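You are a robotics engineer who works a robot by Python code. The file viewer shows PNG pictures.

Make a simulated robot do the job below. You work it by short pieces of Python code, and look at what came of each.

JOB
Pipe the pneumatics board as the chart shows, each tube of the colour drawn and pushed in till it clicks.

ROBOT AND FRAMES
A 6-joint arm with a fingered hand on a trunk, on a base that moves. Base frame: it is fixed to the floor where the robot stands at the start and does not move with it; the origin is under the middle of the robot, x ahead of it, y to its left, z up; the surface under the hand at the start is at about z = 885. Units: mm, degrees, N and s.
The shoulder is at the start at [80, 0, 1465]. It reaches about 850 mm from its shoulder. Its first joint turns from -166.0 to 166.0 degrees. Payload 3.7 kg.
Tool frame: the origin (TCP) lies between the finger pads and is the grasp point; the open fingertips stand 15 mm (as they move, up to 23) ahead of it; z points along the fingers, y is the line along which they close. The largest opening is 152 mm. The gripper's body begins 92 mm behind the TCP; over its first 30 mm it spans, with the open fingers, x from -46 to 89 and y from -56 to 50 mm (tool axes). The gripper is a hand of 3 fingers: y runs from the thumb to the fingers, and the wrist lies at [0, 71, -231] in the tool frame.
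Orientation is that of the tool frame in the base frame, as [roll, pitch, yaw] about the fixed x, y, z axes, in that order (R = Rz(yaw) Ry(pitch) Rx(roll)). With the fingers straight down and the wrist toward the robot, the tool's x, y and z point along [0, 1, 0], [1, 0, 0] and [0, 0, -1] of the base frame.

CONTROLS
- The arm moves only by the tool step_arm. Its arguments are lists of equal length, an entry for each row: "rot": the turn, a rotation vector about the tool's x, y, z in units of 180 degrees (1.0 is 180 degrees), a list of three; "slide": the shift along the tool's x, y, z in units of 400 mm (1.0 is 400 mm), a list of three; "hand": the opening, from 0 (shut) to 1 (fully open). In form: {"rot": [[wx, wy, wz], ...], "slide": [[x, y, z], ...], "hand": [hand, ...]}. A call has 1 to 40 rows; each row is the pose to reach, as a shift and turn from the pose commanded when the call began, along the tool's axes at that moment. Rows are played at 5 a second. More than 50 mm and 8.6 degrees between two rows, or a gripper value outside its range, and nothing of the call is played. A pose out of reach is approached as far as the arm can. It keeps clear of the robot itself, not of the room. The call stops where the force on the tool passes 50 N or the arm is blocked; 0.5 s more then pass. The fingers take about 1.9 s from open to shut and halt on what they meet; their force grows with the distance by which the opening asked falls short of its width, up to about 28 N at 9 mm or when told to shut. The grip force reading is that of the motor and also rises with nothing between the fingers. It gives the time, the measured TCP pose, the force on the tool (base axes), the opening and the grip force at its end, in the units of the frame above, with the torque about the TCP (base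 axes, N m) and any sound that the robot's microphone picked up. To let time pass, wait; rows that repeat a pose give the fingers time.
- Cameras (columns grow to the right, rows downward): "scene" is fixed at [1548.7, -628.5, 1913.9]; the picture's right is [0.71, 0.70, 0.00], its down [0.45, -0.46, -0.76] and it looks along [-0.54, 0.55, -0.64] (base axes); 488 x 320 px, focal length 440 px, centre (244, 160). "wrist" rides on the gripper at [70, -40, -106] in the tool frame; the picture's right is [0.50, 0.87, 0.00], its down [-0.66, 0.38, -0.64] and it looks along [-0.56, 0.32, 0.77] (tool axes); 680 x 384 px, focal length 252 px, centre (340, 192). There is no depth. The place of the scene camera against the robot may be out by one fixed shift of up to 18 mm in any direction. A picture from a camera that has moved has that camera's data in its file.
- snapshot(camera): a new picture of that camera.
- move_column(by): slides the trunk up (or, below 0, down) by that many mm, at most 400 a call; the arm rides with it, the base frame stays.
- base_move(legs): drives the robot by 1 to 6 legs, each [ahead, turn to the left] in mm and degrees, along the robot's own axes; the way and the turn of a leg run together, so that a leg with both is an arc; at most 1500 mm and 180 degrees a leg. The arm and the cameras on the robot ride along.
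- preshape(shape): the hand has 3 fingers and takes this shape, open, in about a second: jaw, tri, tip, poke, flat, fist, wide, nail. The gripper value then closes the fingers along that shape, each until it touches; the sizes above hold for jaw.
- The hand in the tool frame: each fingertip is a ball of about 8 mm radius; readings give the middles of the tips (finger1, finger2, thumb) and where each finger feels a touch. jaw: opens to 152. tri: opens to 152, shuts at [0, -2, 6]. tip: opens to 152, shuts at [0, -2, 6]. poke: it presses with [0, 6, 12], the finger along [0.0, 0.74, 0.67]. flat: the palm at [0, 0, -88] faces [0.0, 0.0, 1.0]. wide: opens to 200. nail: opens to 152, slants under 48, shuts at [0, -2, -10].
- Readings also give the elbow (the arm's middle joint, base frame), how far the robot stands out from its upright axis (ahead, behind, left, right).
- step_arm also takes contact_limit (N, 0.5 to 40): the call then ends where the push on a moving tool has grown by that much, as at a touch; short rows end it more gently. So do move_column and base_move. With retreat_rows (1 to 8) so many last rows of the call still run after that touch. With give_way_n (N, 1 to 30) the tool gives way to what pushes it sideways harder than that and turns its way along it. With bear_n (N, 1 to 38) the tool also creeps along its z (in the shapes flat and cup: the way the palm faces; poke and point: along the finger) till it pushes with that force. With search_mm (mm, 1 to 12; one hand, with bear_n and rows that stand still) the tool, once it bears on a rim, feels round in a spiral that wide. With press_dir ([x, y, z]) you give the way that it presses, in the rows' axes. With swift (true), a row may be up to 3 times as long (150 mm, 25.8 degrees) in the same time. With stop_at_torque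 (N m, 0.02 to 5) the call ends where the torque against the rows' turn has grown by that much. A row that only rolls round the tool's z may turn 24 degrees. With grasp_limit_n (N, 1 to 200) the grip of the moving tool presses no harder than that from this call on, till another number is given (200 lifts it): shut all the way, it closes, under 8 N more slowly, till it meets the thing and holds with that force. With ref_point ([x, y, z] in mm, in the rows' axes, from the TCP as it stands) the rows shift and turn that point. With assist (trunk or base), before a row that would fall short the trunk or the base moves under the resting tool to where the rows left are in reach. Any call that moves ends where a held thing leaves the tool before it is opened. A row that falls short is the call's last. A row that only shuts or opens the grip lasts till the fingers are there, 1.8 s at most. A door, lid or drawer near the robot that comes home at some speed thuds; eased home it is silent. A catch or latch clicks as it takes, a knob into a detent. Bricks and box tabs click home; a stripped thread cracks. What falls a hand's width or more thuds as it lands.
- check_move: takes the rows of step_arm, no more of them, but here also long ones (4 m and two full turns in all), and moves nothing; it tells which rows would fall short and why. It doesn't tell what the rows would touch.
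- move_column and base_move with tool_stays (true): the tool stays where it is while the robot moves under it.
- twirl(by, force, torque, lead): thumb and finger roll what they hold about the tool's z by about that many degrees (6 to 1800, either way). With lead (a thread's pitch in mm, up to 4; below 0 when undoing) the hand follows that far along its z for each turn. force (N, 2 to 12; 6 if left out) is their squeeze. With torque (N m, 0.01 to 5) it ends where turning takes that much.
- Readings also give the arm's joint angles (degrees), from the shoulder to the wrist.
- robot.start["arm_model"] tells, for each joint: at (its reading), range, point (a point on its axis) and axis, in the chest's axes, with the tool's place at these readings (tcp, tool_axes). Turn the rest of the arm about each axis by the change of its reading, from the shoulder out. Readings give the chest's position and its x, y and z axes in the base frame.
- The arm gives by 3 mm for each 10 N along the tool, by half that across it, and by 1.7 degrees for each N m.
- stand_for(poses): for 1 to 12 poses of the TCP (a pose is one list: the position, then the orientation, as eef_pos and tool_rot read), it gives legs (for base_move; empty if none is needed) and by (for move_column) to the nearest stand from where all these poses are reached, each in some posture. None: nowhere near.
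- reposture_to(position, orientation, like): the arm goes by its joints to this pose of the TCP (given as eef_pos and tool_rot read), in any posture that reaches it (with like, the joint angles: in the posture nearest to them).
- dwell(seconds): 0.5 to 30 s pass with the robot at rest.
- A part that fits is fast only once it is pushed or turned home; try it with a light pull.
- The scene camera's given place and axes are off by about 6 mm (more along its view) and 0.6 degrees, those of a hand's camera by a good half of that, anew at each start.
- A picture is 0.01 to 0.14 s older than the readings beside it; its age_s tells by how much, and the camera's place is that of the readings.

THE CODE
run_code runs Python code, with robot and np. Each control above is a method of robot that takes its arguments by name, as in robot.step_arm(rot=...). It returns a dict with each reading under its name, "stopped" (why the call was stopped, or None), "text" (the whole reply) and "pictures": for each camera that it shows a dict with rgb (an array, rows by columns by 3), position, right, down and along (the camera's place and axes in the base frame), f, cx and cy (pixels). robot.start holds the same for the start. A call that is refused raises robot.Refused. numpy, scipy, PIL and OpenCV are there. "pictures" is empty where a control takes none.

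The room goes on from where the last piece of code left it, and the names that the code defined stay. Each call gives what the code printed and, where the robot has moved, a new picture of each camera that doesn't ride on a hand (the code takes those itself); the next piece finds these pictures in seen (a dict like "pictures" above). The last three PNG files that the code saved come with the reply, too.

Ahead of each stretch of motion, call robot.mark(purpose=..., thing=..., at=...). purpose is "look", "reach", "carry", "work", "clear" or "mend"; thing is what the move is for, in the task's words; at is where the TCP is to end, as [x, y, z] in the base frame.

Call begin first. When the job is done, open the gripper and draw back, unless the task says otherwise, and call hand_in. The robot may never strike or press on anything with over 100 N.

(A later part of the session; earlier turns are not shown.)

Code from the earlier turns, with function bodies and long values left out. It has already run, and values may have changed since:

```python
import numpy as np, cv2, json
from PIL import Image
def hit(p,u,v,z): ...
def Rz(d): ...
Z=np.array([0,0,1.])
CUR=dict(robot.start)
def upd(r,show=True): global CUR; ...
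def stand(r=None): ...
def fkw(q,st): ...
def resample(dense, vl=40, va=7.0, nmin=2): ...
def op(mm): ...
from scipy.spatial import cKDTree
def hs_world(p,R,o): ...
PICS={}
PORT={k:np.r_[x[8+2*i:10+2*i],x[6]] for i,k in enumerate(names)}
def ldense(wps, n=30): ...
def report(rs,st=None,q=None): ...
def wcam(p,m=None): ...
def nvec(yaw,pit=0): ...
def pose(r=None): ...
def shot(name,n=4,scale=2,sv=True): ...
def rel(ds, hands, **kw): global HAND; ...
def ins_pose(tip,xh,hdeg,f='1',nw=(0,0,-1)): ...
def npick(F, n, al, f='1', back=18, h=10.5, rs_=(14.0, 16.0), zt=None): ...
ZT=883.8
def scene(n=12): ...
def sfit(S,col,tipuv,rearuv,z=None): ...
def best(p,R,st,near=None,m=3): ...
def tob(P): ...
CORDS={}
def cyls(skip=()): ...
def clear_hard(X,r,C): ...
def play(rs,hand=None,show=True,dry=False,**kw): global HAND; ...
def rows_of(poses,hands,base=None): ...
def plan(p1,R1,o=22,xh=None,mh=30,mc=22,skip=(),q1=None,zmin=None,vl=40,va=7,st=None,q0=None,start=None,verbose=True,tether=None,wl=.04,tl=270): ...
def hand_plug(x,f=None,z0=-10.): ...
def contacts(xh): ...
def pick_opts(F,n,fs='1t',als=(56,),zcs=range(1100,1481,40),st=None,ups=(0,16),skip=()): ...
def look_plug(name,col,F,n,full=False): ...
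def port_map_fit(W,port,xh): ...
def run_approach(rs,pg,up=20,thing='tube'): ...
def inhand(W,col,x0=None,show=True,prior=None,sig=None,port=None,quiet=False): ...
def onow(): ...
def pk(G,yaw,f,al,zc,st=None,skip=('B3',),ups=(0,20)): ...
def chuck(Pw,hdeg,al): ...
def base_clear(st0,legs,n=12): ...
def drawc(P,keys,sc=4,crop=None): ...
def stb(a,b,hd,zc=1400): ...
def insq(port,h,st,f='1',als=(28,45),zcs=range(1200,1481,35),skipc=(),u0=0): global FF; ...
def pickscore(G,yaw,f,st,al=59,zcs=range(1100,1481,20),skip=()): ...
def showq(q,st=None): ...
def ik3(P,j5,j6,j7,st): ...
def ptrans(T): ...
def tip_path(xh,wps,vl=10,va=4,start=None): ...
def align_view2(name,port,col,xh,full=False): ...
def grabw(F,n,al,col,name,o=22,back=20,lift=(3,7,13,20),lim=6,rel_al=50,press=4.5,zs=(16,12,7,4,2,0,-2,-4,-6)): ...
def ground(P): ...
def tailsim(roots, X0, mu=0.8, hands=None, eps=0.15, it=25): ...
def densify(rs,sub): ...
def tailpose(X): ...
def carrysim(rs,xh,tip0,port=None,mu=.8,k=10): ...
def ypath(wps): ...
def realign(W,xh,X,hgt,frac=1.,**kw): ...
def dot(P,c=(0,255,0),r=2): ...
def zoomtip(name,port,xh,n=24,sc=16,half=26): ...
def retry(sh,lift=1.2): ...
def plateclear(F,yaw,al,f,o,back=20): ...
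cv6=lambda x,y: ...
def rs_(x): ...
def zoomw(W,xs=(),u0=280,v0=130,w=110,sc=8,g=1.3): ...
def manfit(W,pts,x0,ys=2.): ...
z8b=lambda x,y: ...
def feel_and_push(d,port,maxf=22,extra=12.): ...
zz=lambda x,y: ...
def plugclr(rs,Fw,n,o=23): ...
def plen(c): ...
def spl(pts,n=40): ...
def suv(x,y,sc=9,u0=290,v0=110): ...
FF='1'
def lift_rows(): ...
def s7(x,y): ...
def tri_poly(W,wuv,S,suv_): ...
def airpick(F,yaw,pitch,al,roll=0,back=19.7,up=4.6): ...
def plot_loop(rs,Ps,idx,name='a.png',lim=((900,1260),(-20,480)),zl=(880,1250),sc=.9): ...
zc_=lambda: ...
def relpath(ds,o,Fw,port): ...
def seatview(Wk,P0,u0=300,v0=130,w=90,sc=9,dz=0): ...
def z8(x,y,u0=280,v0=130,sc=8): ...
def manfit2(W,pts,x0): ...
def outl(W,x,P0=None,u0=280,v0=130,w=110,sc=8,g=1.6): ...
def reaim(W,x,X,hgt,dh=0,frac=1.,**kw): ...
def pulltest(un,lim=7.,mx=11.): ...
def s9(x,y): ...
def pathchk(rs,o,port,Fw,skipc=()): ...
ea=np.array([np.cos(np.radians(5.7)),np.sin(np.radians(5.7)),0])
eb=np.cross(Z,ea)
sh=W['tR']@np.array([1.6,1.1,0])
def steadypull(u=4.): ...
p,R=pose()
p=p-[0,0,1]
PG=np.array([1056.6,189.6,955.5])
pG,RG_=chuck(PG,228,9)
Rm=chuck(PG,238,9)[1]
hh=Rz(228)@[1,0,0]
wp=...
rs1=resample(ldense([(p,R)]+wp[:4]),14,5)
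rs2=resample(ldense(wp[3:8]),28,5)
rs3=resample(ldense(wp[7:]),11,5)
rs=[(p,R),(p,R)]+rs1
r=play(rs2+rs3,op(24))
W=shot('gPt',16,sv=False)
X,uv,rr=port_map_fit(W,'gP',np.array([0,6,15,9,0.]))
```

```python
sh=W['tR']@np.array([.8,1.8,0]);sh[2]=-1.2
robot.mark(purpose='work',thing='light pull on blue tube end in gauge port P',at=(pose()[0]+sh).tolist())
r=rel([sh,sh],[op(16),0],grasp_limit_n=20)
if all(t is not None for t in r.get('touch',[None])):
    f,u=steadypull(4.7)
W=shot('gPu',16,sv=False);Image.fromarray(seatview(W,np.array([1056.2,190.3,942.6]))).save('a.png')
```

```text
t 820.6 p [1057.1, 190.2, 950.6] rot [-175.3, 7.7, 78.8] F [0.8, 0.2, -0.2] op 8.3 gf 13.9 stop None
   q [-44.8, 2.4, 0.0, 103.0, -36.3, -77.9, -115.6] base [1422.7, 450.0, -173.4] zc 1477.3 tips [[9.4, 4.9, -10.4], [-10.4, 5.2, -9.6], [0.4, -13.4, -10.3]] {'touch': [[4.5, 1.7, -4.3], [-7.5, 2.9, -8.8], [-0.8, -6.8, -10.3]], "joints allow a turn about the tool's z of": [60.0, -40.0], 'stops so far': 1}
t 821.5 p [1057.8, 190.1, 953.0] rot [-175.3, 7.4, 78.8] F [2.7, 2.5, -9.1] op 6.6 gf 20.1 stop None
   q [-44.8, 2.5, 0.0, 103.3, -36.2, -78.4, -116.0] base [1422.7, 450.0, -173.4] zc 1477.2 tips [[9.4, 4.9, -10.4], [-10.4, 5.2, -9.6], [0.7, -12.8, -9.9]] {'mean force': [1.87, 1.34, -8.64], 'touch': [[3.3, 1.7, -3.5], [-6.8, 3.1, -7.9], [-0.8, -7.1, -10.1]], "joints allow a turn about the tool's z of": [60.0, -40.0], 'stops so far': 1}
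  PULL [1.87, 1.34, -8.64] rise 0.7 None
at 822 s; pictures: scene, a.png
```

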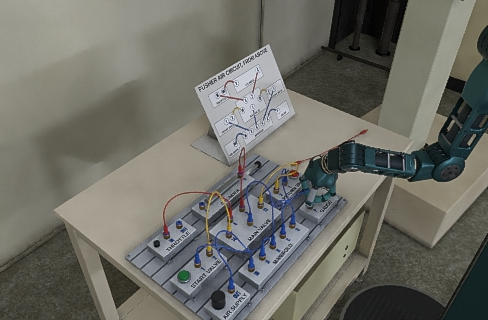

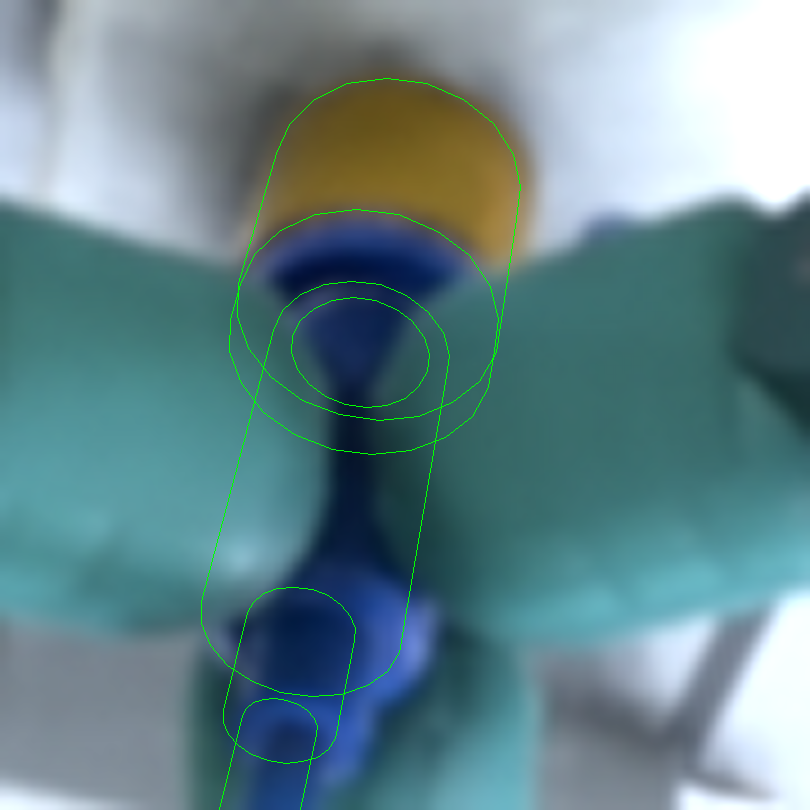

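```python
print({k:(PORT[k][:2].round().tolist(),tob(PORT[k]).round().tolist()) for k in PORT})
print(CORDS['R1'][::3].round().tolist())
for yaw in (245,255,265): print(yaw,pickscore((873,367),yaw,'1',stand()),pickscore((873,367),yaw,'t',stand()))
pick_opts(np.array([938.2,700.3,889.3]),nvec(80),fs='1',als=(59,),zcs=(1400,1440,1478))
```

```text
{'thIN': ([839.0, -194.0], [-154.0, -190.0]), 'thOUT': ([834.0, -145.0], [-154.0, -140.0]), 'cyA': ([824.0, -47.0], [-154.0, -42.0]), 'cyB': ([806.0, 136.0], [-154.0, 142.0]), 'm4': ([922.0, -24.0], [-54.0, -29.0]), 'm2': ([917.0, 33.0], [-54.0, 28.0]), 'm12': ([947.0, 83.0], [-19.0, 75.0]), 'm1': ([972.0, 10.0], [-1.0, 0.0]), 'm14': ([961.0, -66.0], [-20.0, -75.0]), 'st1': ([974.0, -195.0], [-19.0, -204.0]), 'st2': ([970.0, -149.0], [-19.0, -158.0]), 're2': ([939.0, 166.0], [-19.0, 158.0]), 're1': ([934.0, 212.0], [-19.0, 205.0]), 'gP': ([1057.0, 190.0], [101.0, 171.0]), 'mIN': ([1086.0, -104.0], [100.0, -125.0]), 'mA': ([1081.0, -55.0], [101.0, -75.0]), 'mB': ([1076.0, -6.0], [101.0, -26.0]), 'mC': ([1071.0, 43.0], [100.0, 23.0]), 'mD': ([1066.0, 91.0], [101.0, 71.0]), 'aOUT': ([1094.0, -186.0], [100.0, -207.0])}
[[839.0, -194.0, 974.0], [832.0, -189.0, 994.0], [819.0, -176.0, 1005.0], [809.0, -158.0, 1012.0], [806.0, -139.0, 1017.0], [812.0, -119.0, 1022.0], [827.0, -100.0, 1028.0], [847.0, -83.0, 1033.0], [870.0, -68.0, 1035.0], [891.0, -54.0, 1034.0], [908.0, -42.0, 1028.0], [918.0, -33.0, 1015.0], [922.0, -26.0, 997.0], [922.0, -24.0, 974.0]]
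245 (13, 1440, [9, 35, -105, -17], [0, 58, 200, 111]) (62, 1340, [18, 84, -81, 106], [0, 58, 104, 130])
255 None (49, 1360, [18, 71, -88, 96], [0, 58, 124, 124])
265 None (33, 1360, [18, 60, -96, 88], [0, 58, 129, 120])
1 59 1400 [30, 16, 0, 86, 1, -68, 127] fing -0.0 body 58.0 arm 162.0 cord 301.0
1 59 1440 [30, 16, 0, 78, 1, -59, 127] fing -0.0 body 58.0 arm 179.0 cord 313.0
1 59 1478 [30, 17, 0, 68, 1, -50, 127] fing -0.0 body 58.0 arm 190.0 cord 328.0
at 822 s; pictures: none, as the robot has not moved
```

```python
def clr_only(port,h,f,als=(30,45),skipc=()):
    global FF
    f0=FF;FF=f;C=cyls(skip=(port,));out=[]
    for al in als:
        p_,R_=ins_pose(PORT[port]-[0,0,13],np.array([0,-2.5,20.5,al,0.]),h);X_,r_=hs_world(p_,R_,12);c=clear_hard(X_,r_,C)
        kk={k:round((cKDTree(v).query(X_)[0]-r_).min()) for k,v in CORDS.items() if k not in skipc};out.append((round(c.min()),{k:v for k,v in kk.items() if v<8}))
    FF=f0;return out
for port in ('cyA','thOUT'):
    for h in range(0,360,20): print(port,h,'1',clr_only(port,h,'1'),'  t',clr_only(port,h,'t'))
```

```text
cyA 0 1 [(16, {}), (9, {})]   t [(16, {}), (9, {})]
cyA 20 1 [(16, {'R1': -1}), (8, {'R1': 6})]   t [(16, {'R1': -1}), (8, {'R1': 6})]
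cyA 40 1 [(16, {'R1': -8}), (5, {'R1': -6})]   t [(16, {'R1': -8}), (5, {'R1': -6})]
cyA 60 1 [(16, {'R1': -10}), (5, {'R1': -18})]   t [(16, {'R1': -10}), (5, {'R1': -18})]
cyA 80 1 [(17, {'R1': -21}), (7, {'R1': -34})]   t [(17, {'R1': -21}), (7, {'R1': -34})]
cyA 100 1 [(12, {'R1': -21}), (5, {'R1': -18})]   t [(12, {'R1': -21}), (5, {'R1': -18})]
cyA 120 1 [(17, {'R1': -20}), (7, {'R1': -7})]   t [(17, {'R1': -20}), (7, {'R1': -14})]
cyA 140 1 [(14, {'Y1': -8, 'R1': -23}), (3, {'Y1': -12, 'R1': -10})]   t [(14, {'R1': -23}), (3, {'Y1': -2, 'R1': -10})]
cyA 160 1 [(13, {'Y1': -17, 'R1': -30}), (3, {'Y1': -31, 'R1': -23, 'B1': 0})]   t [(13, {'Y1': 6, 'R1': -30}), (3, {'Y1': -29, 'R1': -23})]
cyA 180 1 [(13, {'Y1': -25, 'R1': -28, 'B3': 2, 'R2': -7}), (3, {'Y1': -31, 'R1': -42, 'B3': 7, 'B1': -18, 'R2': -2})]   t [(13, {'Y1': 7, 'R1': -28}), (3, {'Y1': -15, 'R1': -42})]
cyA 200 1 [(9, {'Y1': 2, 'R1': -14, 'R2': 3}), (2, {'Y1': 2, 'R1': -24, 'R2': -10})]   t [(9, {'Y1': 2, 'R1': -14}), (2, {'Y1': -4, 'R1': -24})]
cyA 220 1 [(7, {'R1': -3}), (3, {'R1': 4, 'B3': -24, 'R2': -10})]   t [(7, {'Y1': 2, 'R1': -3}), (3, {'R1': 4, 'R2': -10})]
cyA 240 1 [(0, {'R1': 7, 'R2': 0}), (-6, {'B3': -12, 'R2': -35, 'Y2': 6})]   t [(0, {'R1': 7, 'B3': 4}), (-6, {'B3': -1, 'R2': -10})]
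cyA 260 1 [(-5, {'R2': -2}), (-13, {'R2': -22})]   t [(-5, {'R2': -17}), (-13, {'R2': -8})]
cyA 280 1 [(-5, {'R2': 0}), (-15, {'R2': -36})]   t [(-5, {}), (-15, {})]
cyA 300 1 [(-2, {}), (-9, {'R2': 4})]   t [(-2, {}), (-9, {})]
cyA 320 1 [(4, {}), (0, {})]   t [(4, {}), (0, {})]
cyA 340 1 [(11, {}), (7, {})]   t [(11, {}), (7, {})]
thOUT 0 1 [(4, {'R1': -9}), (6, {'R1': -4})]   t [(4, {'R1': -9}), (6, {'R1': -4})]
thOUT 20 1 [(8, {'R1': 1}), (5, {'R1': -3})]   t [(8, {'R1': 1}), (5, {'R1': -3})]
thOUT 40 1 [(16, {'R1': 4}), (5, {})]   t [(16, {'R1': 4}), (5, {})]
thOUT 60 1 [(12, {'R1': 6}), (3, {})]   t [(12, {'R1': 6}), (3, {})]
thOUT 80 1 [(-2, {}), (-4, {'R1': 7})]   t [(-2, {}), (-4, {'R1': 7})]
thOUT 100 1 [(-10, {}), (-14, {})]   t [(-10, {}), (-14, {})]
thOUT 120 1 [(3, {'R1': 7}), (2, {'R1': 7})]   t [(3, {'R1': 7}), (2, {'R1': 7})]
thOUT 140 1 [(13, {'Y1': -6, 'R1': 4}), (3, {'Y1': -8, 'R1': 4, 'B2': 7})]   t [(13, {'R1': 4}), (3, {'R1': 4})]
thOUT 160 1 [(13, {'R1': 0}), (3, {'Y1': 2, 'R1': -5})]   t [(13, {'R1': 0}), (3, {'R1': -5})]
thOUT 180 1 [(5, {'Y1': 0, 'R1': -9}), (3, {'Y1': -16, 'R1': -2, 'B1': -2})]   t [(5, {'R1': -9}), (3, {'Y1': -19, 'R1': -2})]
thOUT 200 1 [(6, {'Y1': -23, 'R1': -13}), (3, {'Y1': -26, 'R1': -4, 'B1': -38})]   t [(6, {'Y1': 3, 'R1': -2}), (3, {'Y1': -23, 'R1': 7, 'B2': 1})]
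thOUT 220 1 [(13, {'Y1': -24, 'R1': -8}), (3, {'Y1': -29, 'R1': -13})]   t [(13, {'Y1': -7, 'R1': -8}), (3, {'Y1': -21, 'R1': -13})]
thOUT 240 1 [(15, {'Y1': -8, 'R1': -23}), (4, {'Y1': -10, 'R1': -40})]   t [(15, {'R1': -23}), (4, {'Y1': 4, 'R1': -40})]
thOUT 260 1 [(17, {'R1': -28}), (7, {'R1': -31, 'B3': -9, 'R2': 0})]   t [(17, {'Y1': 7, 'R1': -28}), (7, {'R1': -31})]
thOUT 280 1 [(12, {'R1': -21}), (5, {'R1': -14, 'R2': -16})]   t [(12, {'R1': -21}), (5, {'R1': -14})]
thOUT 300 1 [(17, {'R1': -12}), (6, {'R1': -3})]   t [(17, {'R1': -12}), (6, {'R1': -3})]
thOUT 320 1 [(15, {'R1': -6}), (4, {'R1': -1})]   t [(15, {'R1': -6}), (4, {'R1': -1})]
thOUT 340 1 [(9, {'R1': -8}), (7, {'R1': 4})]   t [(9, {'R1': -8}), (7, {'R1': 4})]
at 822 s; pictures: none, as the robot has not moved
```

```python
import time;t0=time.time()
zz=range(1130,1481,35)
for a,b in ((-830,0),(-830,-120),(-830,-250),(-830,-400),(-780,-540),(-650,-615),(-520,-615),(-400,-615)):
    s_=stb(a,b,0)
    f=lambda r_:r_ and r_[:2]
    print((a,b),'cyA',[(h,f(insq('cyA',h,s_,'1',zcs=zz))) for h in (345,0,20)],'thOUT',[(h,f(insq('thOUT',h,s_,'1',zcs=zz))) for h in (45,60)])
    s2=stb(a,b,np.degrees(np.arctan2(-150-b,-250-a)))
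    print('     tail',[(yaw,(pickscore(PORT['cyA'][:2]+205*nvec(yaw)[:2],yaw,'1',s2,zcs=range(1120,1481,40)) or [None])[:3]) for yaw in (150,185,205,225,245)])
print(time.time()-t0)
```

```text
(-830, 0) cyA [(345, (50, 1340)), (0, (60, 1305)), (20, (69, 1305))] thOUT [(45, (6, 1200)), (60, None)]
     tail [(150, [None]), (185, (26, 1440, [-19, 48, -93, -122])), (205, (40, 1400, [-14, 66, -89, -151])), (225, (12, 1480, [-8, 34, -55, -159])), (245, (32, 1240, [-3, 80, -90, 155]))]
(-830, -120) cyA [(345, (37, 1340)), (0, (51, 1340)), (20, (65, 1305))] thOUT [(45, (26, 1270)), (60, (-14, 1165))]
     tail [(150, [None]), (185, (16, 1400, [-20, 52, -105, -115])), (205, (35, 1400, [-15, 63, -96, -140])), (225, (30, 1440, [-9, 54, -74, -156])), (245, (17, 1200, [-3, 87, -101, 161]))]
(-830, -250) cyA [(345, (17, 1235)), (0, (37, 1270)), (20, (54, 1270))] thOUT [(45, (57, 1375)), (60, (20, 1235))]
     tail [(150, [None]), (185, [None]), (205, (24, 1400, [-15, 46, -96, -125])), (225, (36, 1360, [-9, 64, -93, -153])), (245, (13, 1440, [-4, 35, -59, -162]))]
(-830, -400) cyA [(345, None), (0, None), (20, (21, 1165))] thOUT [(45, (55, 1270)), (60, (52, 1305))]
     tail [(150, [None]), (185, [None]), (205, (7, 1280, [-13, 29, -106, -117])), (225, (23, 1280, [-9, 50, -101, -144])), (245, (21, 1320, [-4, 44, -81, -160]))]
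(-780, -540) cyA [(345, None), (0, None), (20, None)] thOUT [(45, (44, 1235)), (60, (50, 1200))]
     tail [(150, [None]), (185, [None]), (205, [None]), (225, (5, 1200, [-8, 27, -105, -131])), (245, (21, 1200, [-4, 43, -98, -156]))]
(-650, -615) cyA [(345, None), (0, None), (20, None)] thOUT [(45, (52, 1270)), (60, (59, 1270))]
     tail [(150, [None]), (185, [None]), (205, [None]), (225, [None]), (245, (23, 1320, [-4, 45, -97, -139]))]
(-520, -615) cyA [(345, None), (0, None), (20, None)] thOUT [(45, (50, 1410)), (60, (65, 1375))]
     tail [(150, [None]), (185, [None]), (205, [None]), (225, (12, 1400, [-8, 44, -107, -104])), (245, (26, 1440, [-4, 48, -93, -123]))]
(-400, -615) cyA [(345, None), (0, None), (20, None)] thOUT [(45, (35, 1480)), (60, (56, 1445))]
     tail [(150, [None]), (185, [None]), (205, [None]), (225, (7, 1480, [-7, 29, -96, -86])), (245, (31, 1480, [-4, 53, -97, -112]))]
2.7370471954345703
at 822 s; pictures: none, as the robot has not moved
```

```python
Wl=PICS['mDl'];cam=wcam(Wl)
for uv in ((1195,398),(1340,322),(785,540),(1245,655),(510,560),(1090,735)):
    print(uv,hit(cam,uv[0]/2,uv[1]/2,0).round())
Wl=PICS['gPt'];cam=wcam(Wl)
for uv in ((870,613),(1140,675),(1310,715)): print(uv,hit(cam,uv[0]/2,uv[1]/2,0).round())
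LEGS=[[-270,0],[120,90],[520,0],[770,-90],[735,0],[628,-90],[157,-90]]
e=base_clear(stand(),LEGS)
# floor map from all wrist pictures taken so far plus the scene camera
def floor_mosaic(pics,x0=-700,x1=2600,y0=-1600,y1=1400,res=4):
    xs=np.arange(x0,x1,res);ys=np.arange(y1,y0,-res);XX,YY=np.meshgrid(xs,ys);P=np.stack([XX,YY,0*XX],-1).reshape(-1,3).astype(float);ims=[]
    for Pk in pics:
        cam=wcam(Pk) if 'tp' in Pk else Pk;d=P-cam['position'];z=d@cam['along'];u=cam['cx']+cam['f']*(d@cam['right'])/z;v=cam['cy']+cam['f']*(d@cam['down'])/z
        u[z<=0]=-9;ims.append(cv2.remap(np.asarray(Pk['rgb']).astype(np.uint8),u.reshape(XX.shape).astype(np.float32),v.reshape(XX.shape).astype(np.float32),cv2.INTER_LINEAR))
    return ims,lambda p:(int((p[0]-x0)/res),int((y1-p[1])/res))
def legpts(st0,legs,n=10):
    x,y,hd=st0[:3];o=[]
    for d,t in legs:
        for i in range(n):
            hd+=t/n/2;x+=d/n*np.cos(np.radians(hd));y+=d/n*np.sin(np.radians(hd));hd+=t/n/2;o.append((x,y,hd))
    return np.array(o)
S=scene();ims,f=floor_mosaic([PICS['mDl'],PICS['gPg'],PICS['B4t'],S],res=5)
LP=legpts(stand(),LEGS)
for im in ims:
    for x,y,hd in LP[::2]:
        cv2.circle(im,f((x,y)),int(304/5),(0,255,0),1);cv2.circle(im,f((x+580*np.cos(np.radians(hd)),y+580*np.sin(np.radians(hd)))),3,(255,0,0),-1)
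Image.fromarray(np.vstack([np.hstack(ims[:2]),np.hstack(ims[2:])])).save('a.png')
```

```text
(1195, 398) [2756.   94.    0.]
(1340, 322) [2727.  397.    0.]
(785, 540) [ 2447. -1219.     0.]
(1245, 655) [4789. -550.    0.]
(510, 560) [ 1613. -2239.     0.]
(1090, 735) [ 5760. -1789.     0.]
(870, 613) [ 2496. -1743.     0.]
(1140, 675) [ 3818. -1577.     0.]
(1310, 715) [ 4694. -1477.     0.]
[(1691, 481, -173.4, [761.0, 397.0], 41), (1624, 396, -83.4, [686.0, 320.0], 97), (1684, -120, -83.4, [694.0, -200.0], 178), (1253, -664, -173.4, [211.0, -699.0], 75), (522, -748, -173.4, [-524.0, -710.0], 75), (79, -397, -263.4, [-930.0, -316.0], 84), (167, -286, -353.4, [-832.0, -215.0], -40)]
at 822 s; pictures: a.png
```

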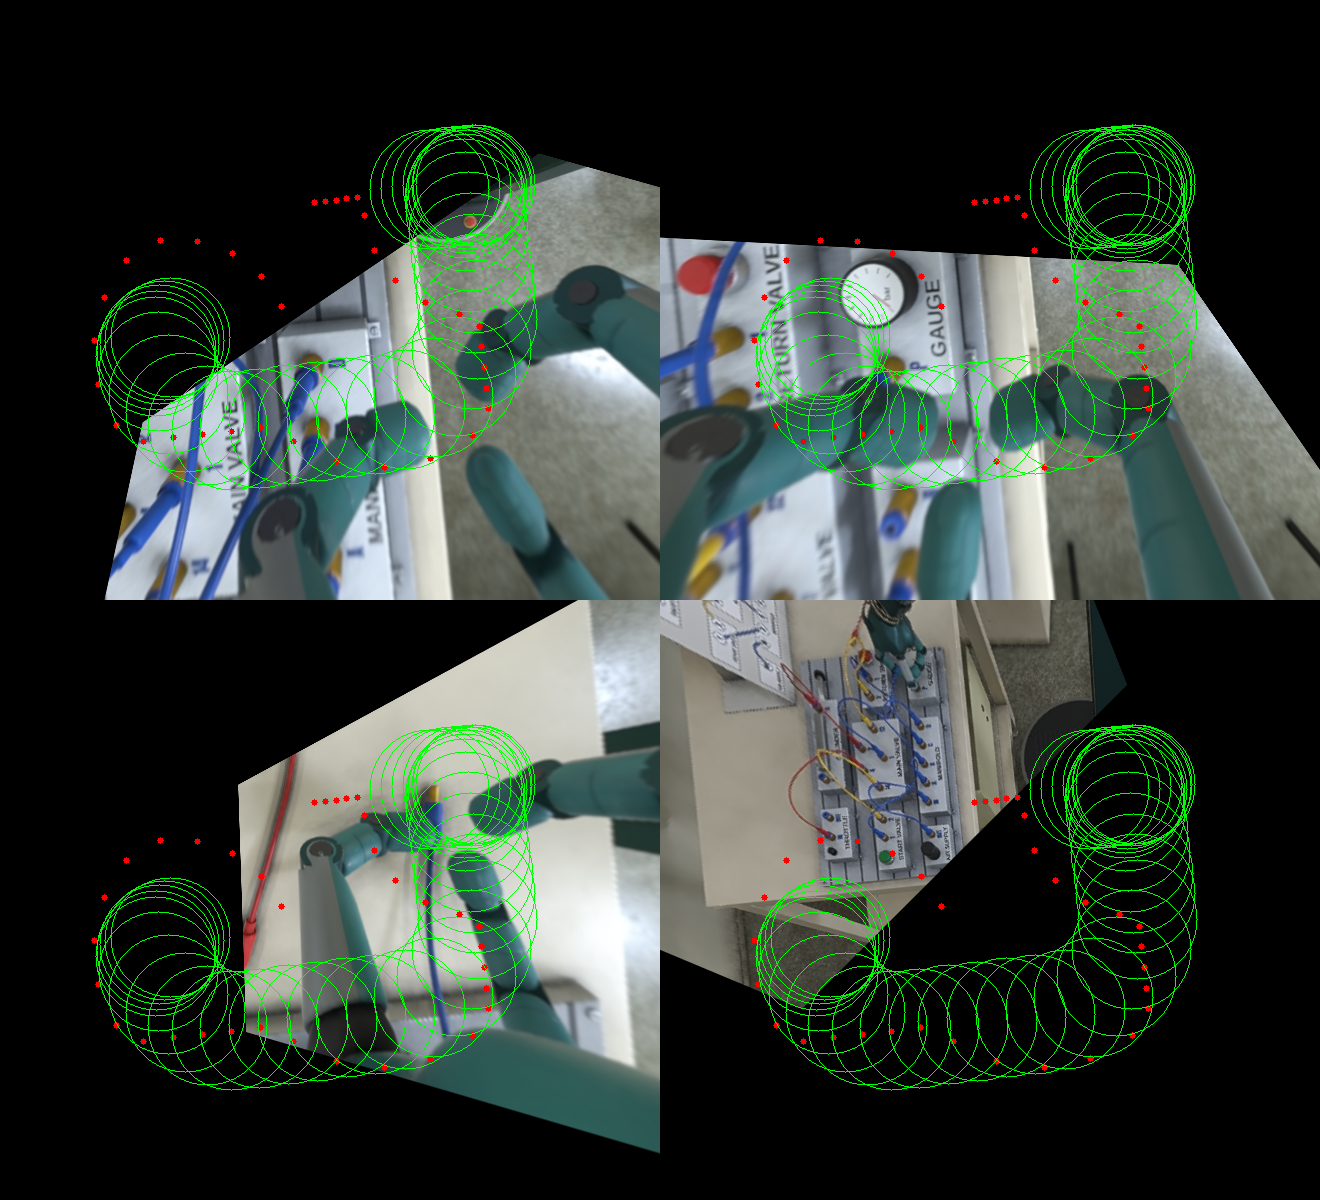

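```python
Wk=PICS['B4t'];cam=wcam(Wk)
P1=hit(cam,35/2,508/2,889.3);P2=hit(cam,10/2,575/2,889.3);P3=hit(cam,60/2,462/2,886);P4=hit(cam,125/2,355/2,886);print(P1.round(),P2.round(),P3.round(),P4.round(),np.degrees(np.arctan2(*(P2-P3)[[1,0]]))%360)
Image.fromarray(cv2.resize(S['rgb'][140:190,270:320],None,fx=20,fy=20,interpolation=cv2.INTER_CUBIC)).save('a.png')
for yaw in (236,240,244,248,252):
    for al in (59,53):
        r_=pk((873,367),yaw,'1',al,1478,stand(),skip=(),ups=(0,16,30))
        r2=pk((873,367),yaw,'1',al,1440,stand(),skip=(),ups=(0,16,30))
        print(yaw,al,r_ and (r_[0].round().tolist(),np.round(r_[1:5]).tolist()),r2 and r2[0].round().tolist())
```

```text
[876. 369. 889.] [873. 352. 889.] [878. 379. 886.] [886. 405. 886.] 259.87633256071376
236 59 None None
236 53 ([12.0, 40.0, 0.0, 25.0, 27.0, -91.0, -18.0], [-2.0, 53.0, 201.0, 110.0]) [12.0, 33.0, 0.0, 48.0, 28.0, -105.0, -11.0]
240 59 None None
240 53 None None
244 59 None None
244 53 None None
248 59 None None
248 53 None None
252 59 None None
252 53 None None
at 822 s; pictures: a.png
```

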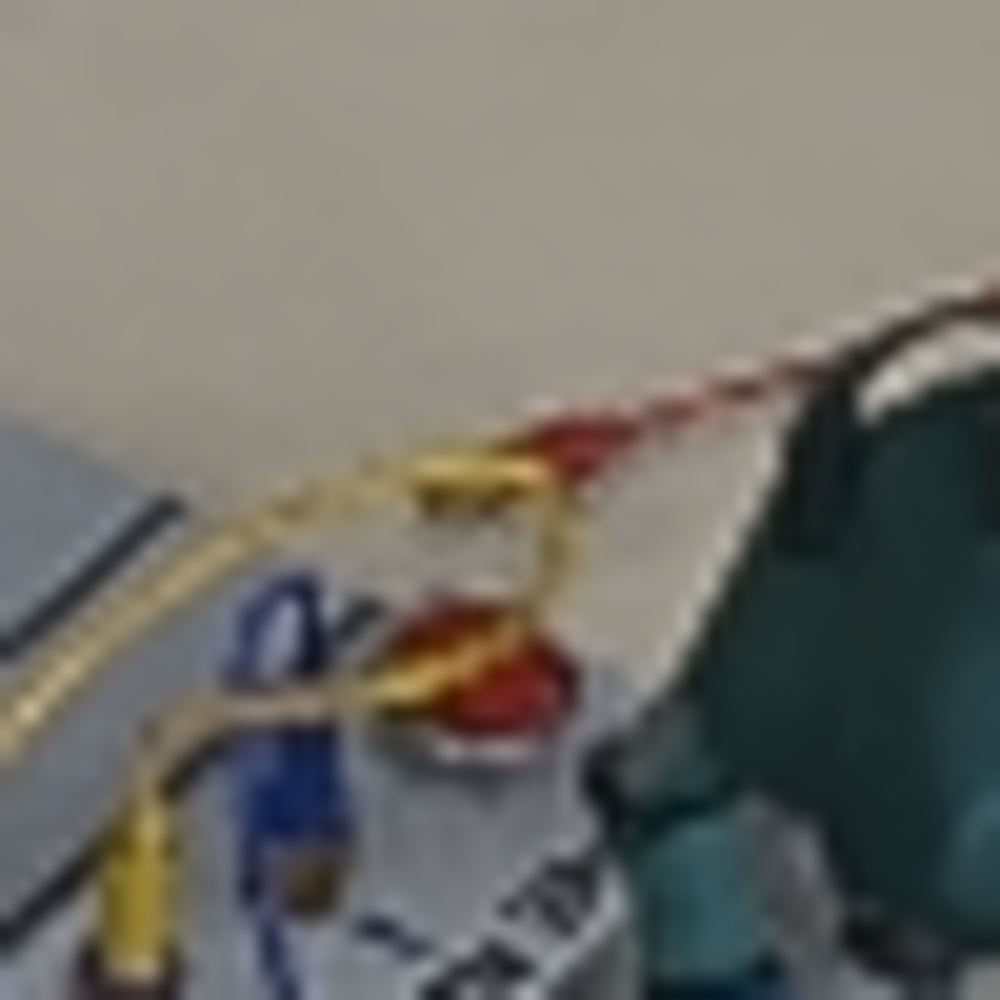

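```python
p,R=pose();p=p-[0,0,.7]
wp=[(p-hh*14+Z*2,R),(np.array([1086,218,959.]),R),(np.array([1104,244,980.]),R)]
rs1=resample(ldense([(p,R)]+wp),16,5);pathchk(rs1,24,'gP',np.array([1056.2,190.3,942.6]))
xr=sfit(S,'red',suv(702,176),suv(630,212)) if False else np.array([938.2,700.3,80.5])
F=np.r_[xr[:2],ZT+5.5];n=nvec(xr[2]);pg,Rg=npick(F,n,59,'1',rs_=(14,14),back=19.7)
qs=best(*rs1[-1],stand());q1=best(pg+[0,0,22],Rg,stand(),np.array([30,17,0,68,1,-50,127.]))
rs2=plan(pg+[0,0,22],Rg,q1=q1,q0=qs,start=rs1[-1]);report(rs2,q=qs)
```

```text
plug [3, 3, 4, 5, 6, 8, 10, 12, 14, 16, 18, 21, 23, 26, 28, 31, 33, 36, 38, 41, 43, 45, 47, 49, 51, 53, 54]
hard [21, 21, 22, 22, 23, 22, 22, 21, 21, 21, 22, 22, 23, 23, 24, 25, 27, 28, 30, 31, 33, 34, 36, 38, 39, 41, 42]
rows 7 err 0.0 margin 26.0 J4min 105.0 |J6|min 79.0 dq 3 elbow z 1134 chart 312 qend [ -45.   -9.    0.  121.  -36.  -84. -119.]
cost 13.9 q1 [ 30.  16.   0.  74.   1. -56. 127.] rows 47
 p [[1104, 244, 980], [1068, 290, 964], [1017, 332, 965], [966, 387, 976], [926, 455, 986], [907, 528, 986], [907, 595, 970], [920, 649, 942], [937, 692, 911]]
 hard [42, 29, 31, 39, 65, 63, 56, 51, 47, 43, 32, 21] cord [56, 48, 90, 117, 135, 147, 169, 173, 216, 268, 306, 327] tether 0
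rows 47 err 0.0 margin 26.0 J4min 74.0 |J6|min 56.0 dq 6 elbow z 1134 chart 206 qend [ 30.  16.   0.  74.   1. -56. 127.]
at 822 s; pictures: none, as the robot has not moved
```

```python
robot.mark(purpose='clear',thing='blue tube end in gauge port P',at=rs1[-1][0].tolist())
rs=[(p,R),(p,R)]+rs1
r=upd(robot.step_arm(**rows_of(rs,[op(18)]+[op(24)]*(len(rs)-1),(p+[0,0,4.5],R))));assert not r['stopped']
run_approach(rs2,pg,22,'red tube')
W,F,n=look_plug('R3a','red',F,n,full=True)
S=scene();Image.fromarray(cv2.resize(S['rgb'][130:320,140:360],None,fx=6,fy=6,interpolation=cv2.INTER_CUBIC)).save('b.png')
```

```text
t 824.5 p [1104.1, 243.2, 981.0] rot [-175.3, 7.8, 78.7] F [0.6, -0.1, -0.6] op 23.6 gf 0.0 stop None
   q [-45.6, -8.4, 0.0, 121.0, -36.0, -84.1, -119.4] base [1422.7, 450.0, -173.4] zc 1477.3 tips [[17.3, 9.8, -9.4], [-18.2, 10.4, -9.9], [-0.3, -21.1, -9.8]] {"joints allow a turn about the tool's z of": [40.0, -40.0], 'stops so far': 1}
rows 47 err 0.0 margin 26.0 J4min 74.0 |J6|min 56.0 dq 6 elbow z 1134 chart 206 qend [ 30.  16.   0.  74.   1. -56. 127.]
t 833.0 p [919.8, 647.8, 942.0] rot [139.6, -30.6, 161.1] F [-1.2, 0.9, -0.6] op 22.5 gf 0.3 stop None
   q [18.6, 10.4, 0.0, 84.0, -4.2, -64.1, 97.5] base [1422.7, 450.0, -173.4] zc 1477.3 tips [[16.7, 9.8, -9.9], [-17.5, 9.8, -10.7], [0.7, -19.5, -10.2]] {"joints allow a turn about the tool's z of": [50.0, -300.0], 'stops so far': 1}
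t 834.7 p [938.8, 693.0, 910.2] rot [163.0, -26.3, 114.5] F [-0.3, 0.6, 0.0] op 22.5 gf 0.1 stop None
   q [28.7, 16.8, 0.0, 73.5, 0.4, -55.9, 127.4] base [1422.7, 450.0, -173.4] zc 1477.3 tips [[16.7, 9.8, -9.9], [-17.5, 9.8, -10.7], [0.7, -19.5, -10.2]] {"joints allow a turn about the tool's z of": [30.0, -100.0], 'stops so far': 1}
 plug [940.2 697.7  80.1]
tips (along,left,up) [[6.8, 1.0, 38.9], [-19.0, -16.3, 24.4], [-17.9, 18.2, 24.3]]
at 835 s; pictures: scene, a.png, b.png
```

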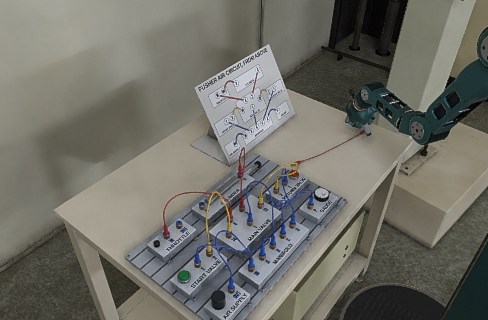

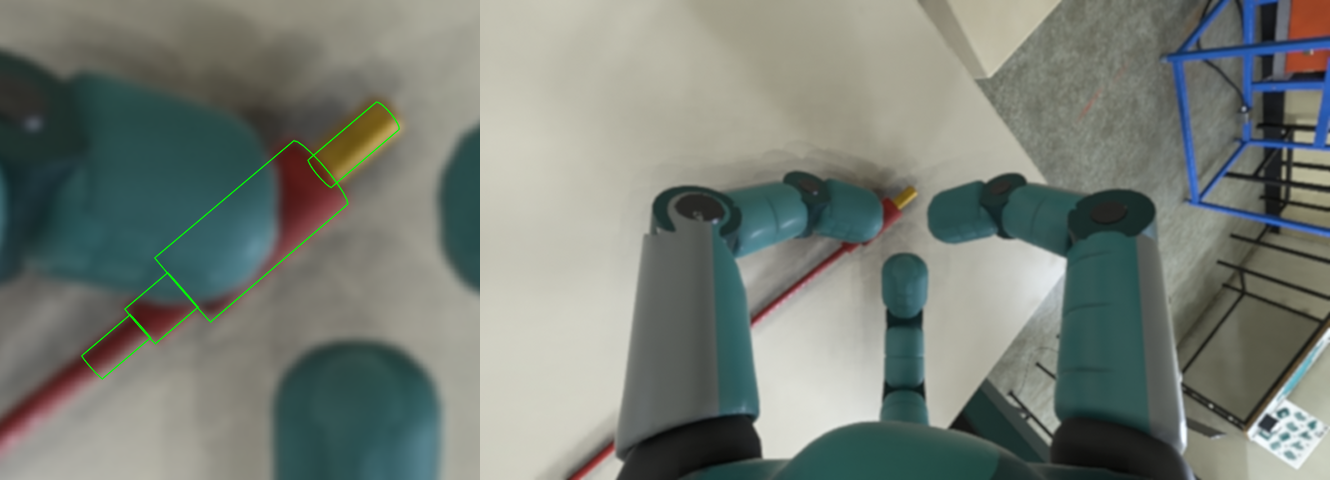

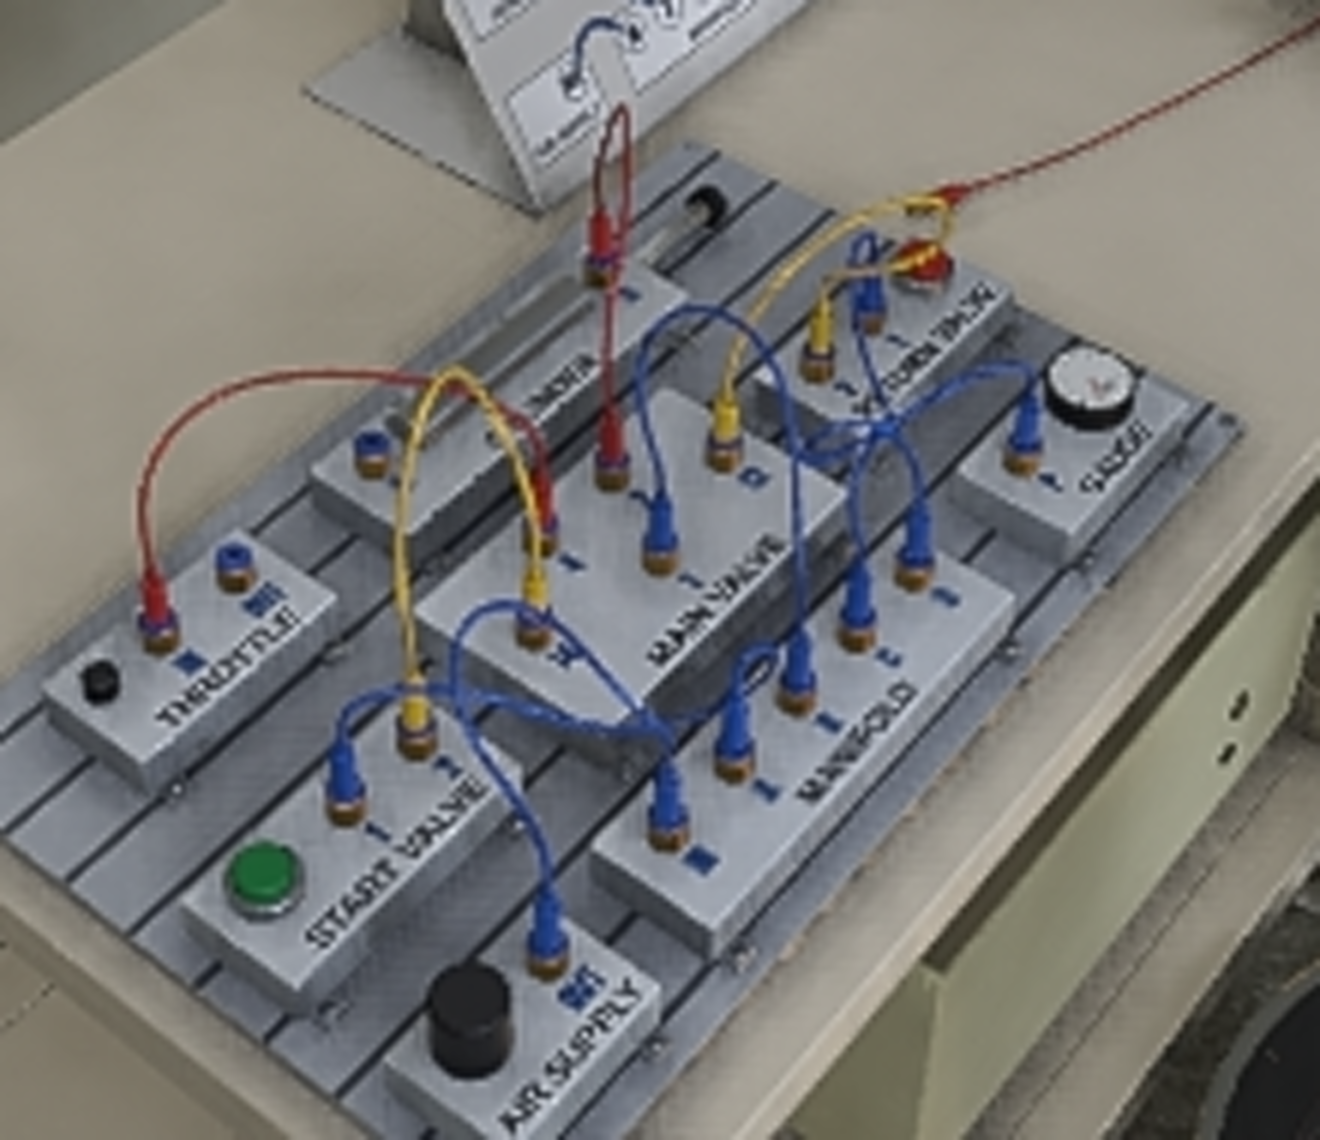

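```python
left=np.cross(Z,n)
robot.mark(purpose='reach',thing='red tube end',at=(F-n*10).tolist())
xh=grabw(F+left*1.5,n,59,'red','R3g',back=19.7)
print(CUR.get('touch'))
```

```text
rows 9 err 0.0 margin 44.0 J4min 67.0 |J6|min 49.0 dq 1 elbow z 1160 chart 202 qend [ 29.  17.   0.  67.   1. -49. 127.]
tips (along,left,up) [[1.7, -0.2, 19.5], [-24.2, -17.1, 4.9], [-22.8, 17.4, 5.2]]
touch [None, [-35.5, -35.6, -5.3], None]
  stopped in row 9:  [0.2, 0.7, 0.7] [-0.30877984 -1.24617139  1.01876281]
t 838.3 p [937.2, 687.1, 890.5] rot [163.4, -26.5, 114.0] F [1.1, -0.5, 8.7] op 13.3 gf 6.0 stop None
   q [28.2, 17.4, 0.0, 67.9, 0.1, -50.5, 128.4] base [1422.7, 450.0, -173.4] zc 1476.1 tips [[10.0, 6.3, -12.0], [-12.9, 7.4, -10.6], [0.0, -13.8, -10.9]] {'mean force': [2.08, -1.11, 8.7], 'touch': [[3.2, 2.5, -5.4], [-36.7, 16.4, -7.9], [-4.9, -9.0, -5.0]], "joints allow a turn about the tool's z of": [20.0, -80.0], 'stops so far': 1}
tips (along,left,up) [[-5.4, -1.8, 17.2], [-21.2, -14.2, 6.0], [-20.8, 10.7, 6.6]]
touch [[-8.7, -1.9, 7.5], [-33.7, -33.8, -4.6], [-19.4, 4.1, 0.6]]
t 839.6 p [936.6, 687.4, 904.7] rot [163.5, -26.7, 114.0] F [-0.3, 0.1, -0.8] op 12.3 gf 3.5 stop None
   q [28.2, 16.3, 0.0, 73.0, 0.0, -54.3, 128.5] base [1422.6, 450.0, -173.4] zc 1478.0 tips [[10.6, 5.6, -10.8], [-12.9, 7.4, -10.6], [0.3, -14.5, -9.7]] {'touch': [[5.8, 3.9, -2.4], [-10.4, 0.5, -4.2], [-5.2, -9.2, -5.6]], "joints allow a turn about the tool's z of": [30.0, -100.0], 'stops so far': 1}
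in hand [-0.1 -4.1 20.3 53.4  0. ] tip [14.3  8.2 12.6]
 tips(along,lat,up) [[-5.6, -0.3, 16.1], [-21.0, 13.0, 4.3], [-20.1, -12.6, 3.9]] touch [[-4.6, 0.6, 6.3], [-18.3, 5.7, -1.6], [-19.4, -5.3, -0.7]]
[[5.8, 3.9, -2.4], [-10.4, 0.5, -4.2], [-5.2, -9.2, -5.6]]
at 840 s; pictures: scene, a.png
```

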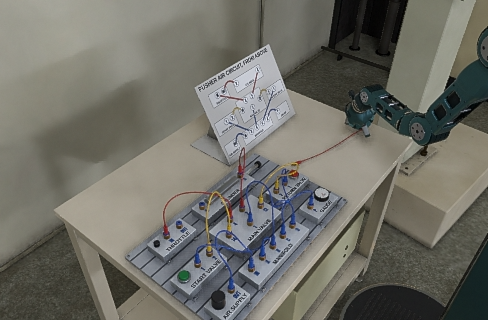

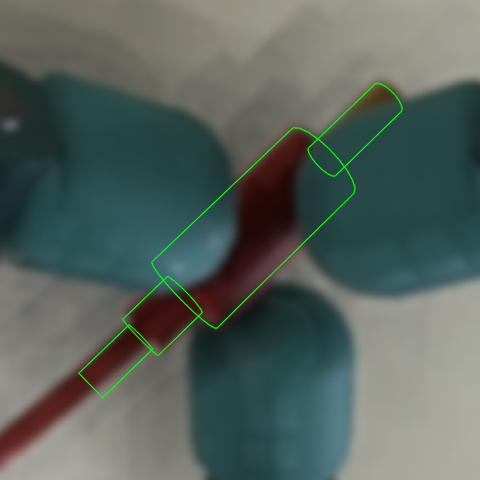

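```python
sZ=stand();p0,R0=pose();q0=np.array(CUR['joint angles'],float);xa=np.array([0,-3,20.6,46,0.])
Rtr=530;P=np.array([sZ[0],sZ[1],0])+Rtr*(Rz(sZ[2]-6)@[1,0,0])+[0,0,1215]
q1=ik3(P,-12,-110,0,sZ);showq(q1,sZ);p1,R1=fkw(q1,sZ)[:2];print('nose',(R1@hand_plug(xa)[1]).round(2))
rs=ypath([((930,665,1010),3,-72,125),((915,620,1130),6,-98,105),((905,560,1215),2,-109,60)])
tip0=np.array([868,336,889.])
o=carrysim(rs,xa,tip0,None,mu=.3,k=14);print(np.round(o[-1][::3]).astype(int).tolist())
```

```text
[1, 6, 0, 140, -12, -110, 0] [ 893.  444. 1215.] [-0.97  0.1  -0.24]
nose [-0.8  -0.59  0.11]
[27, 12, 0, 100, 3, -72, 125] [ 930.  665. 1010.] [-0.04  0.53 -0.85]
[21, 16, 0, 120, 6, -98, 105] [ 915.  620. 1130.] [-0.24  0.62 -0.75]
[12, 11, 0, 138, 2, -109, 60] [ 905.  560. 1215.] [-0.7   0.6  -0.39]
 hard [32, 66, 100, 134, 167, 195, 218, 232, 232, 231, 231, 231, 231, 231, 231, 231, 231, 232, 232, 233, 233, 234, 235, 235, 236, 236]
 cord [326, 326, 325, 323, 321, 317, 314, 312, 309, 307, 306, 305, 304, 303, 302, 302, 290, 275, 262, 249, 237, 227, 217, 209, 205, 203]
 J4 78.0 140.0 J6 -110.0 -57.0 J7 -0.0 128.0 err 0.0 rows 26
rows 26 err 0.0 margin 5.0 J4min 78.0 |J6|min 57.0 dq 10 elbow z 1142 chart 209 qend [   1.    6.    0.  140.  -12. -110.   -0.]
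   [932, 665, 927] [874, 366, 889] b 364 yaw 259 pitch 4
   [931, 649, 1007] [878, 384, 889] b 382 yaw 256 pitch 5
   [929, 624, 1080] [885, 401, 893] b 398 yaw 251 pitch -12
   [925, 597, 1143] [903, 429, 903] b 424 yaw 244 pitch -33
   [929, 570, 1194] [940, 476, 913] b 467 yaw 239 pitch -60
   [917, 530, 1213] [962, 507, 917] b 496 yaw 251 pitch -83
   [909, 483, 1217] [961, 506, 923] b 494 yaw 30 pitch -89
   [910, 458, 1212] [960, 495, 922] b 484 yaw 42 pitch -89
   [910, 458, 1212] [960, 495, 922] b 484 yaw 42 pitch -89
[[921, 466, 1208], [942, 481, 1175], [951, 488, 1133], [955, 491, 1090], [957, 493, 1048], [958, 494, 1005], [959, 494, 962], [960, 495, 919]]
at 840 s; pictures: none, as the robot has not moved
```

```python
Rtr=560;P=np.array([sZ[0],sZ[1],0])+Rtr*(Rz(sZ[2]-6)@[1,0,0])+[0,0,1245]
q1=ik3(P,-20,-110,-22,sZ);showq(q1,sZ);p1,R1=fkw(q1,sZ)[:2];print('nose',(R1@hand_plug(xa)[1]).round(2))
rs=ypath([((930,665,1010),3,-72,125),((912,620,1135),6,-98,105),((895,555,1232),0,-109,55)])
o=carrysim(rs,xa,tip0,None,mu=.3,k=14);print(np.round(o[-1][::3]).astype(int).tolist(),o[-1][-1].round())
LEGS=[[-290,0],[120,90],[520,0],[770,-90],[735,0]]
LP=legpts(stand(),LEGS,12);tl=Rz(-sZ[2])@(np.r_[o[-1][-1][:2]-sZ[:2],0]);print(tl)
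for x,y,hd in LP[8:28:2]: print(tob(np.r_[[x,y]+(Rz(hd)@tl)[:2],0]).round(),end=' ')
```

```text
[1, 13, 0, 137, -20, -110, -22] [ 863.  444. 1245.] [-0.97 -0.   -0.23]
nose [-0.69 -0.72 -0.09]
[27, 12, 0, 100, 3, -72, 125] [ 930.  665. 1010.] [-0.04  0.53 -0.85]
[21, 17, 0, 120, 6, -98, 105] [ 912.  620. 1135.] [-0.25  0.62 -0.74]
[11, 13, 0, 138, 0, -109, 55] [ 895.  555. 1232.] [-0.74  0.59 -0.33]
 hard [31, 66, 100, 133, 166, 196, 220, 233, 232, 232, 231, 231, 231, 230, 230, 230, 230, 230, 230, 230, 230, 230, 230, 230, 230, 229, 229, 229, 229]
 cord [326, 326, 325, 324, 321, 318, 315, 312, 309, 307, 305, 304, 302, 301, 300, 299, 297, 293, 282, 272, 263, 255, 248, 242, 238, 235, 234, 235, 235]
 J4 78.0 138.0 J6 -110.0 -57.0 J7 -22.0 128.0 err 0.0 rows 29
rows 29 err 0.0 margin 5.0 J4min 78.0 |J6|min 57.0 dq 10 elbow z 1152 chart 209 qend [   1.   13.    0.  137.  -20. -110.  -22.]
   [932, 665, 927] [874, 366, 889] b 364 yaw 259 pitch 4
   [931, 649, 1007] [878, 384, 889] b 382 yaw 256 pitch 5
   [927, 626, 1081] [885, 403, 893] b 400 yaw 251 pitch -12
   [922, 598, 1146] [903, 431, 904] b 426 yaw 246 pitch -34
   [924, 571, 1200] [941, 484, 915] b 475 yaw 242 pitch -65
   [906, 538, 1231] [956, 531, 933] b 520 yaw 356 pitch -89
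   [882, 489, 1250] [932, 517, 957] b 508 yaw 31 pitch -89
   [878, 461, 1247] [925, 510, 963] b 502 yaw 46 pitch -89
   [878, 461, 1247] [925, 510, 963] b 502 yaw 46 pitch -89
[[887, 471, 1245], [907, 492, 1214], [916, 501, 1173], [920, 505, 1131], [922, 507, 1088], [923, 508, 1045], [924, 509, 1002], [925, 510, 960]] [925. 510. 931.]
[ 487.13539706 -116.89374365    0.        ]
[219. 506.] [268. 506.] [272. 441.] [258. 305.] [280. 170.] [336.  45.] [423. -61.] [ 534. -141.] [ 597. -212.] [ 598. -299.]
at 840 s; pictures: none, as the robot has not moved
```

```python
robot.mark(purpose='carry',thing='red tube',at=p1.tolist())
rs=[(p0+[0,0,5],R0),(p0+[0,0,14],R0)]+rs
r=play(rs,0,grasp_limit_n=13)
W=shot('R3h',8,sv=False);xh=inhand(W,'red',xh,show=False);contacts(xh);S=scene()
Image.fromarray(zoomw(W,[xh],g=1.2)).save('a.png')
Image.fromarray(np.clip(W['rgb'].astype(float)*1.1,0,255).astype(np.uint8)).resize((1360,768)).save('b.png')
Image.fromarray(drawc(S,[o[-1]],sc=6,crop=(250,30,420,200))).save('c.png')
```

```text
rows 31 err 0.0 margin 5.0 J4min 74.0 |J6|min 55.0 dq 10 elbow z 1152 chart 206 qend [   1.   13.    0.  137.  -20. -110.  -22.]
t 846.3 p [862.2, 444.5, 1245.1] rot [104.7, 23.7, -83.4] F [0.0, 0.8, -0.1] op 12.3 gf 9.5 stop None
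   q [0.5, 13.6, 0.0, 136.3, -20.0, -110.7, -22.3] base [1422.7, 450.0, -173.4] zc 1478.0 tips [[10.2, 6.7, -10.3], [-11.5, 7.6, -11.5], [0.1, -13.5, -11.8]] {'touch': [[4.6, 2.0, -3.4], [-10.1, 0.4, -4.6], [-3.8, -9.0, -8.6]], "joints allow a turn about the tool's z of": [200.0, -150.0], 'stops so far': 1}
in hand [-0.1 -2.  20.8 47.  -0.8] tip [13.8  7.3 13.8]
 tips(along,lat,up) [[-6.9, 1.0, 15.3], [-21.3, 12.4, 3.7], [-21.6, -11.6, 3.6]] touch [[-7.5, -0.3, 5.4], [-18.3, 5.5, -3.0], [-20.3, -5.8, 0.5]]
at 848 s; pictures: scene, a.png, b.png, c.png
```

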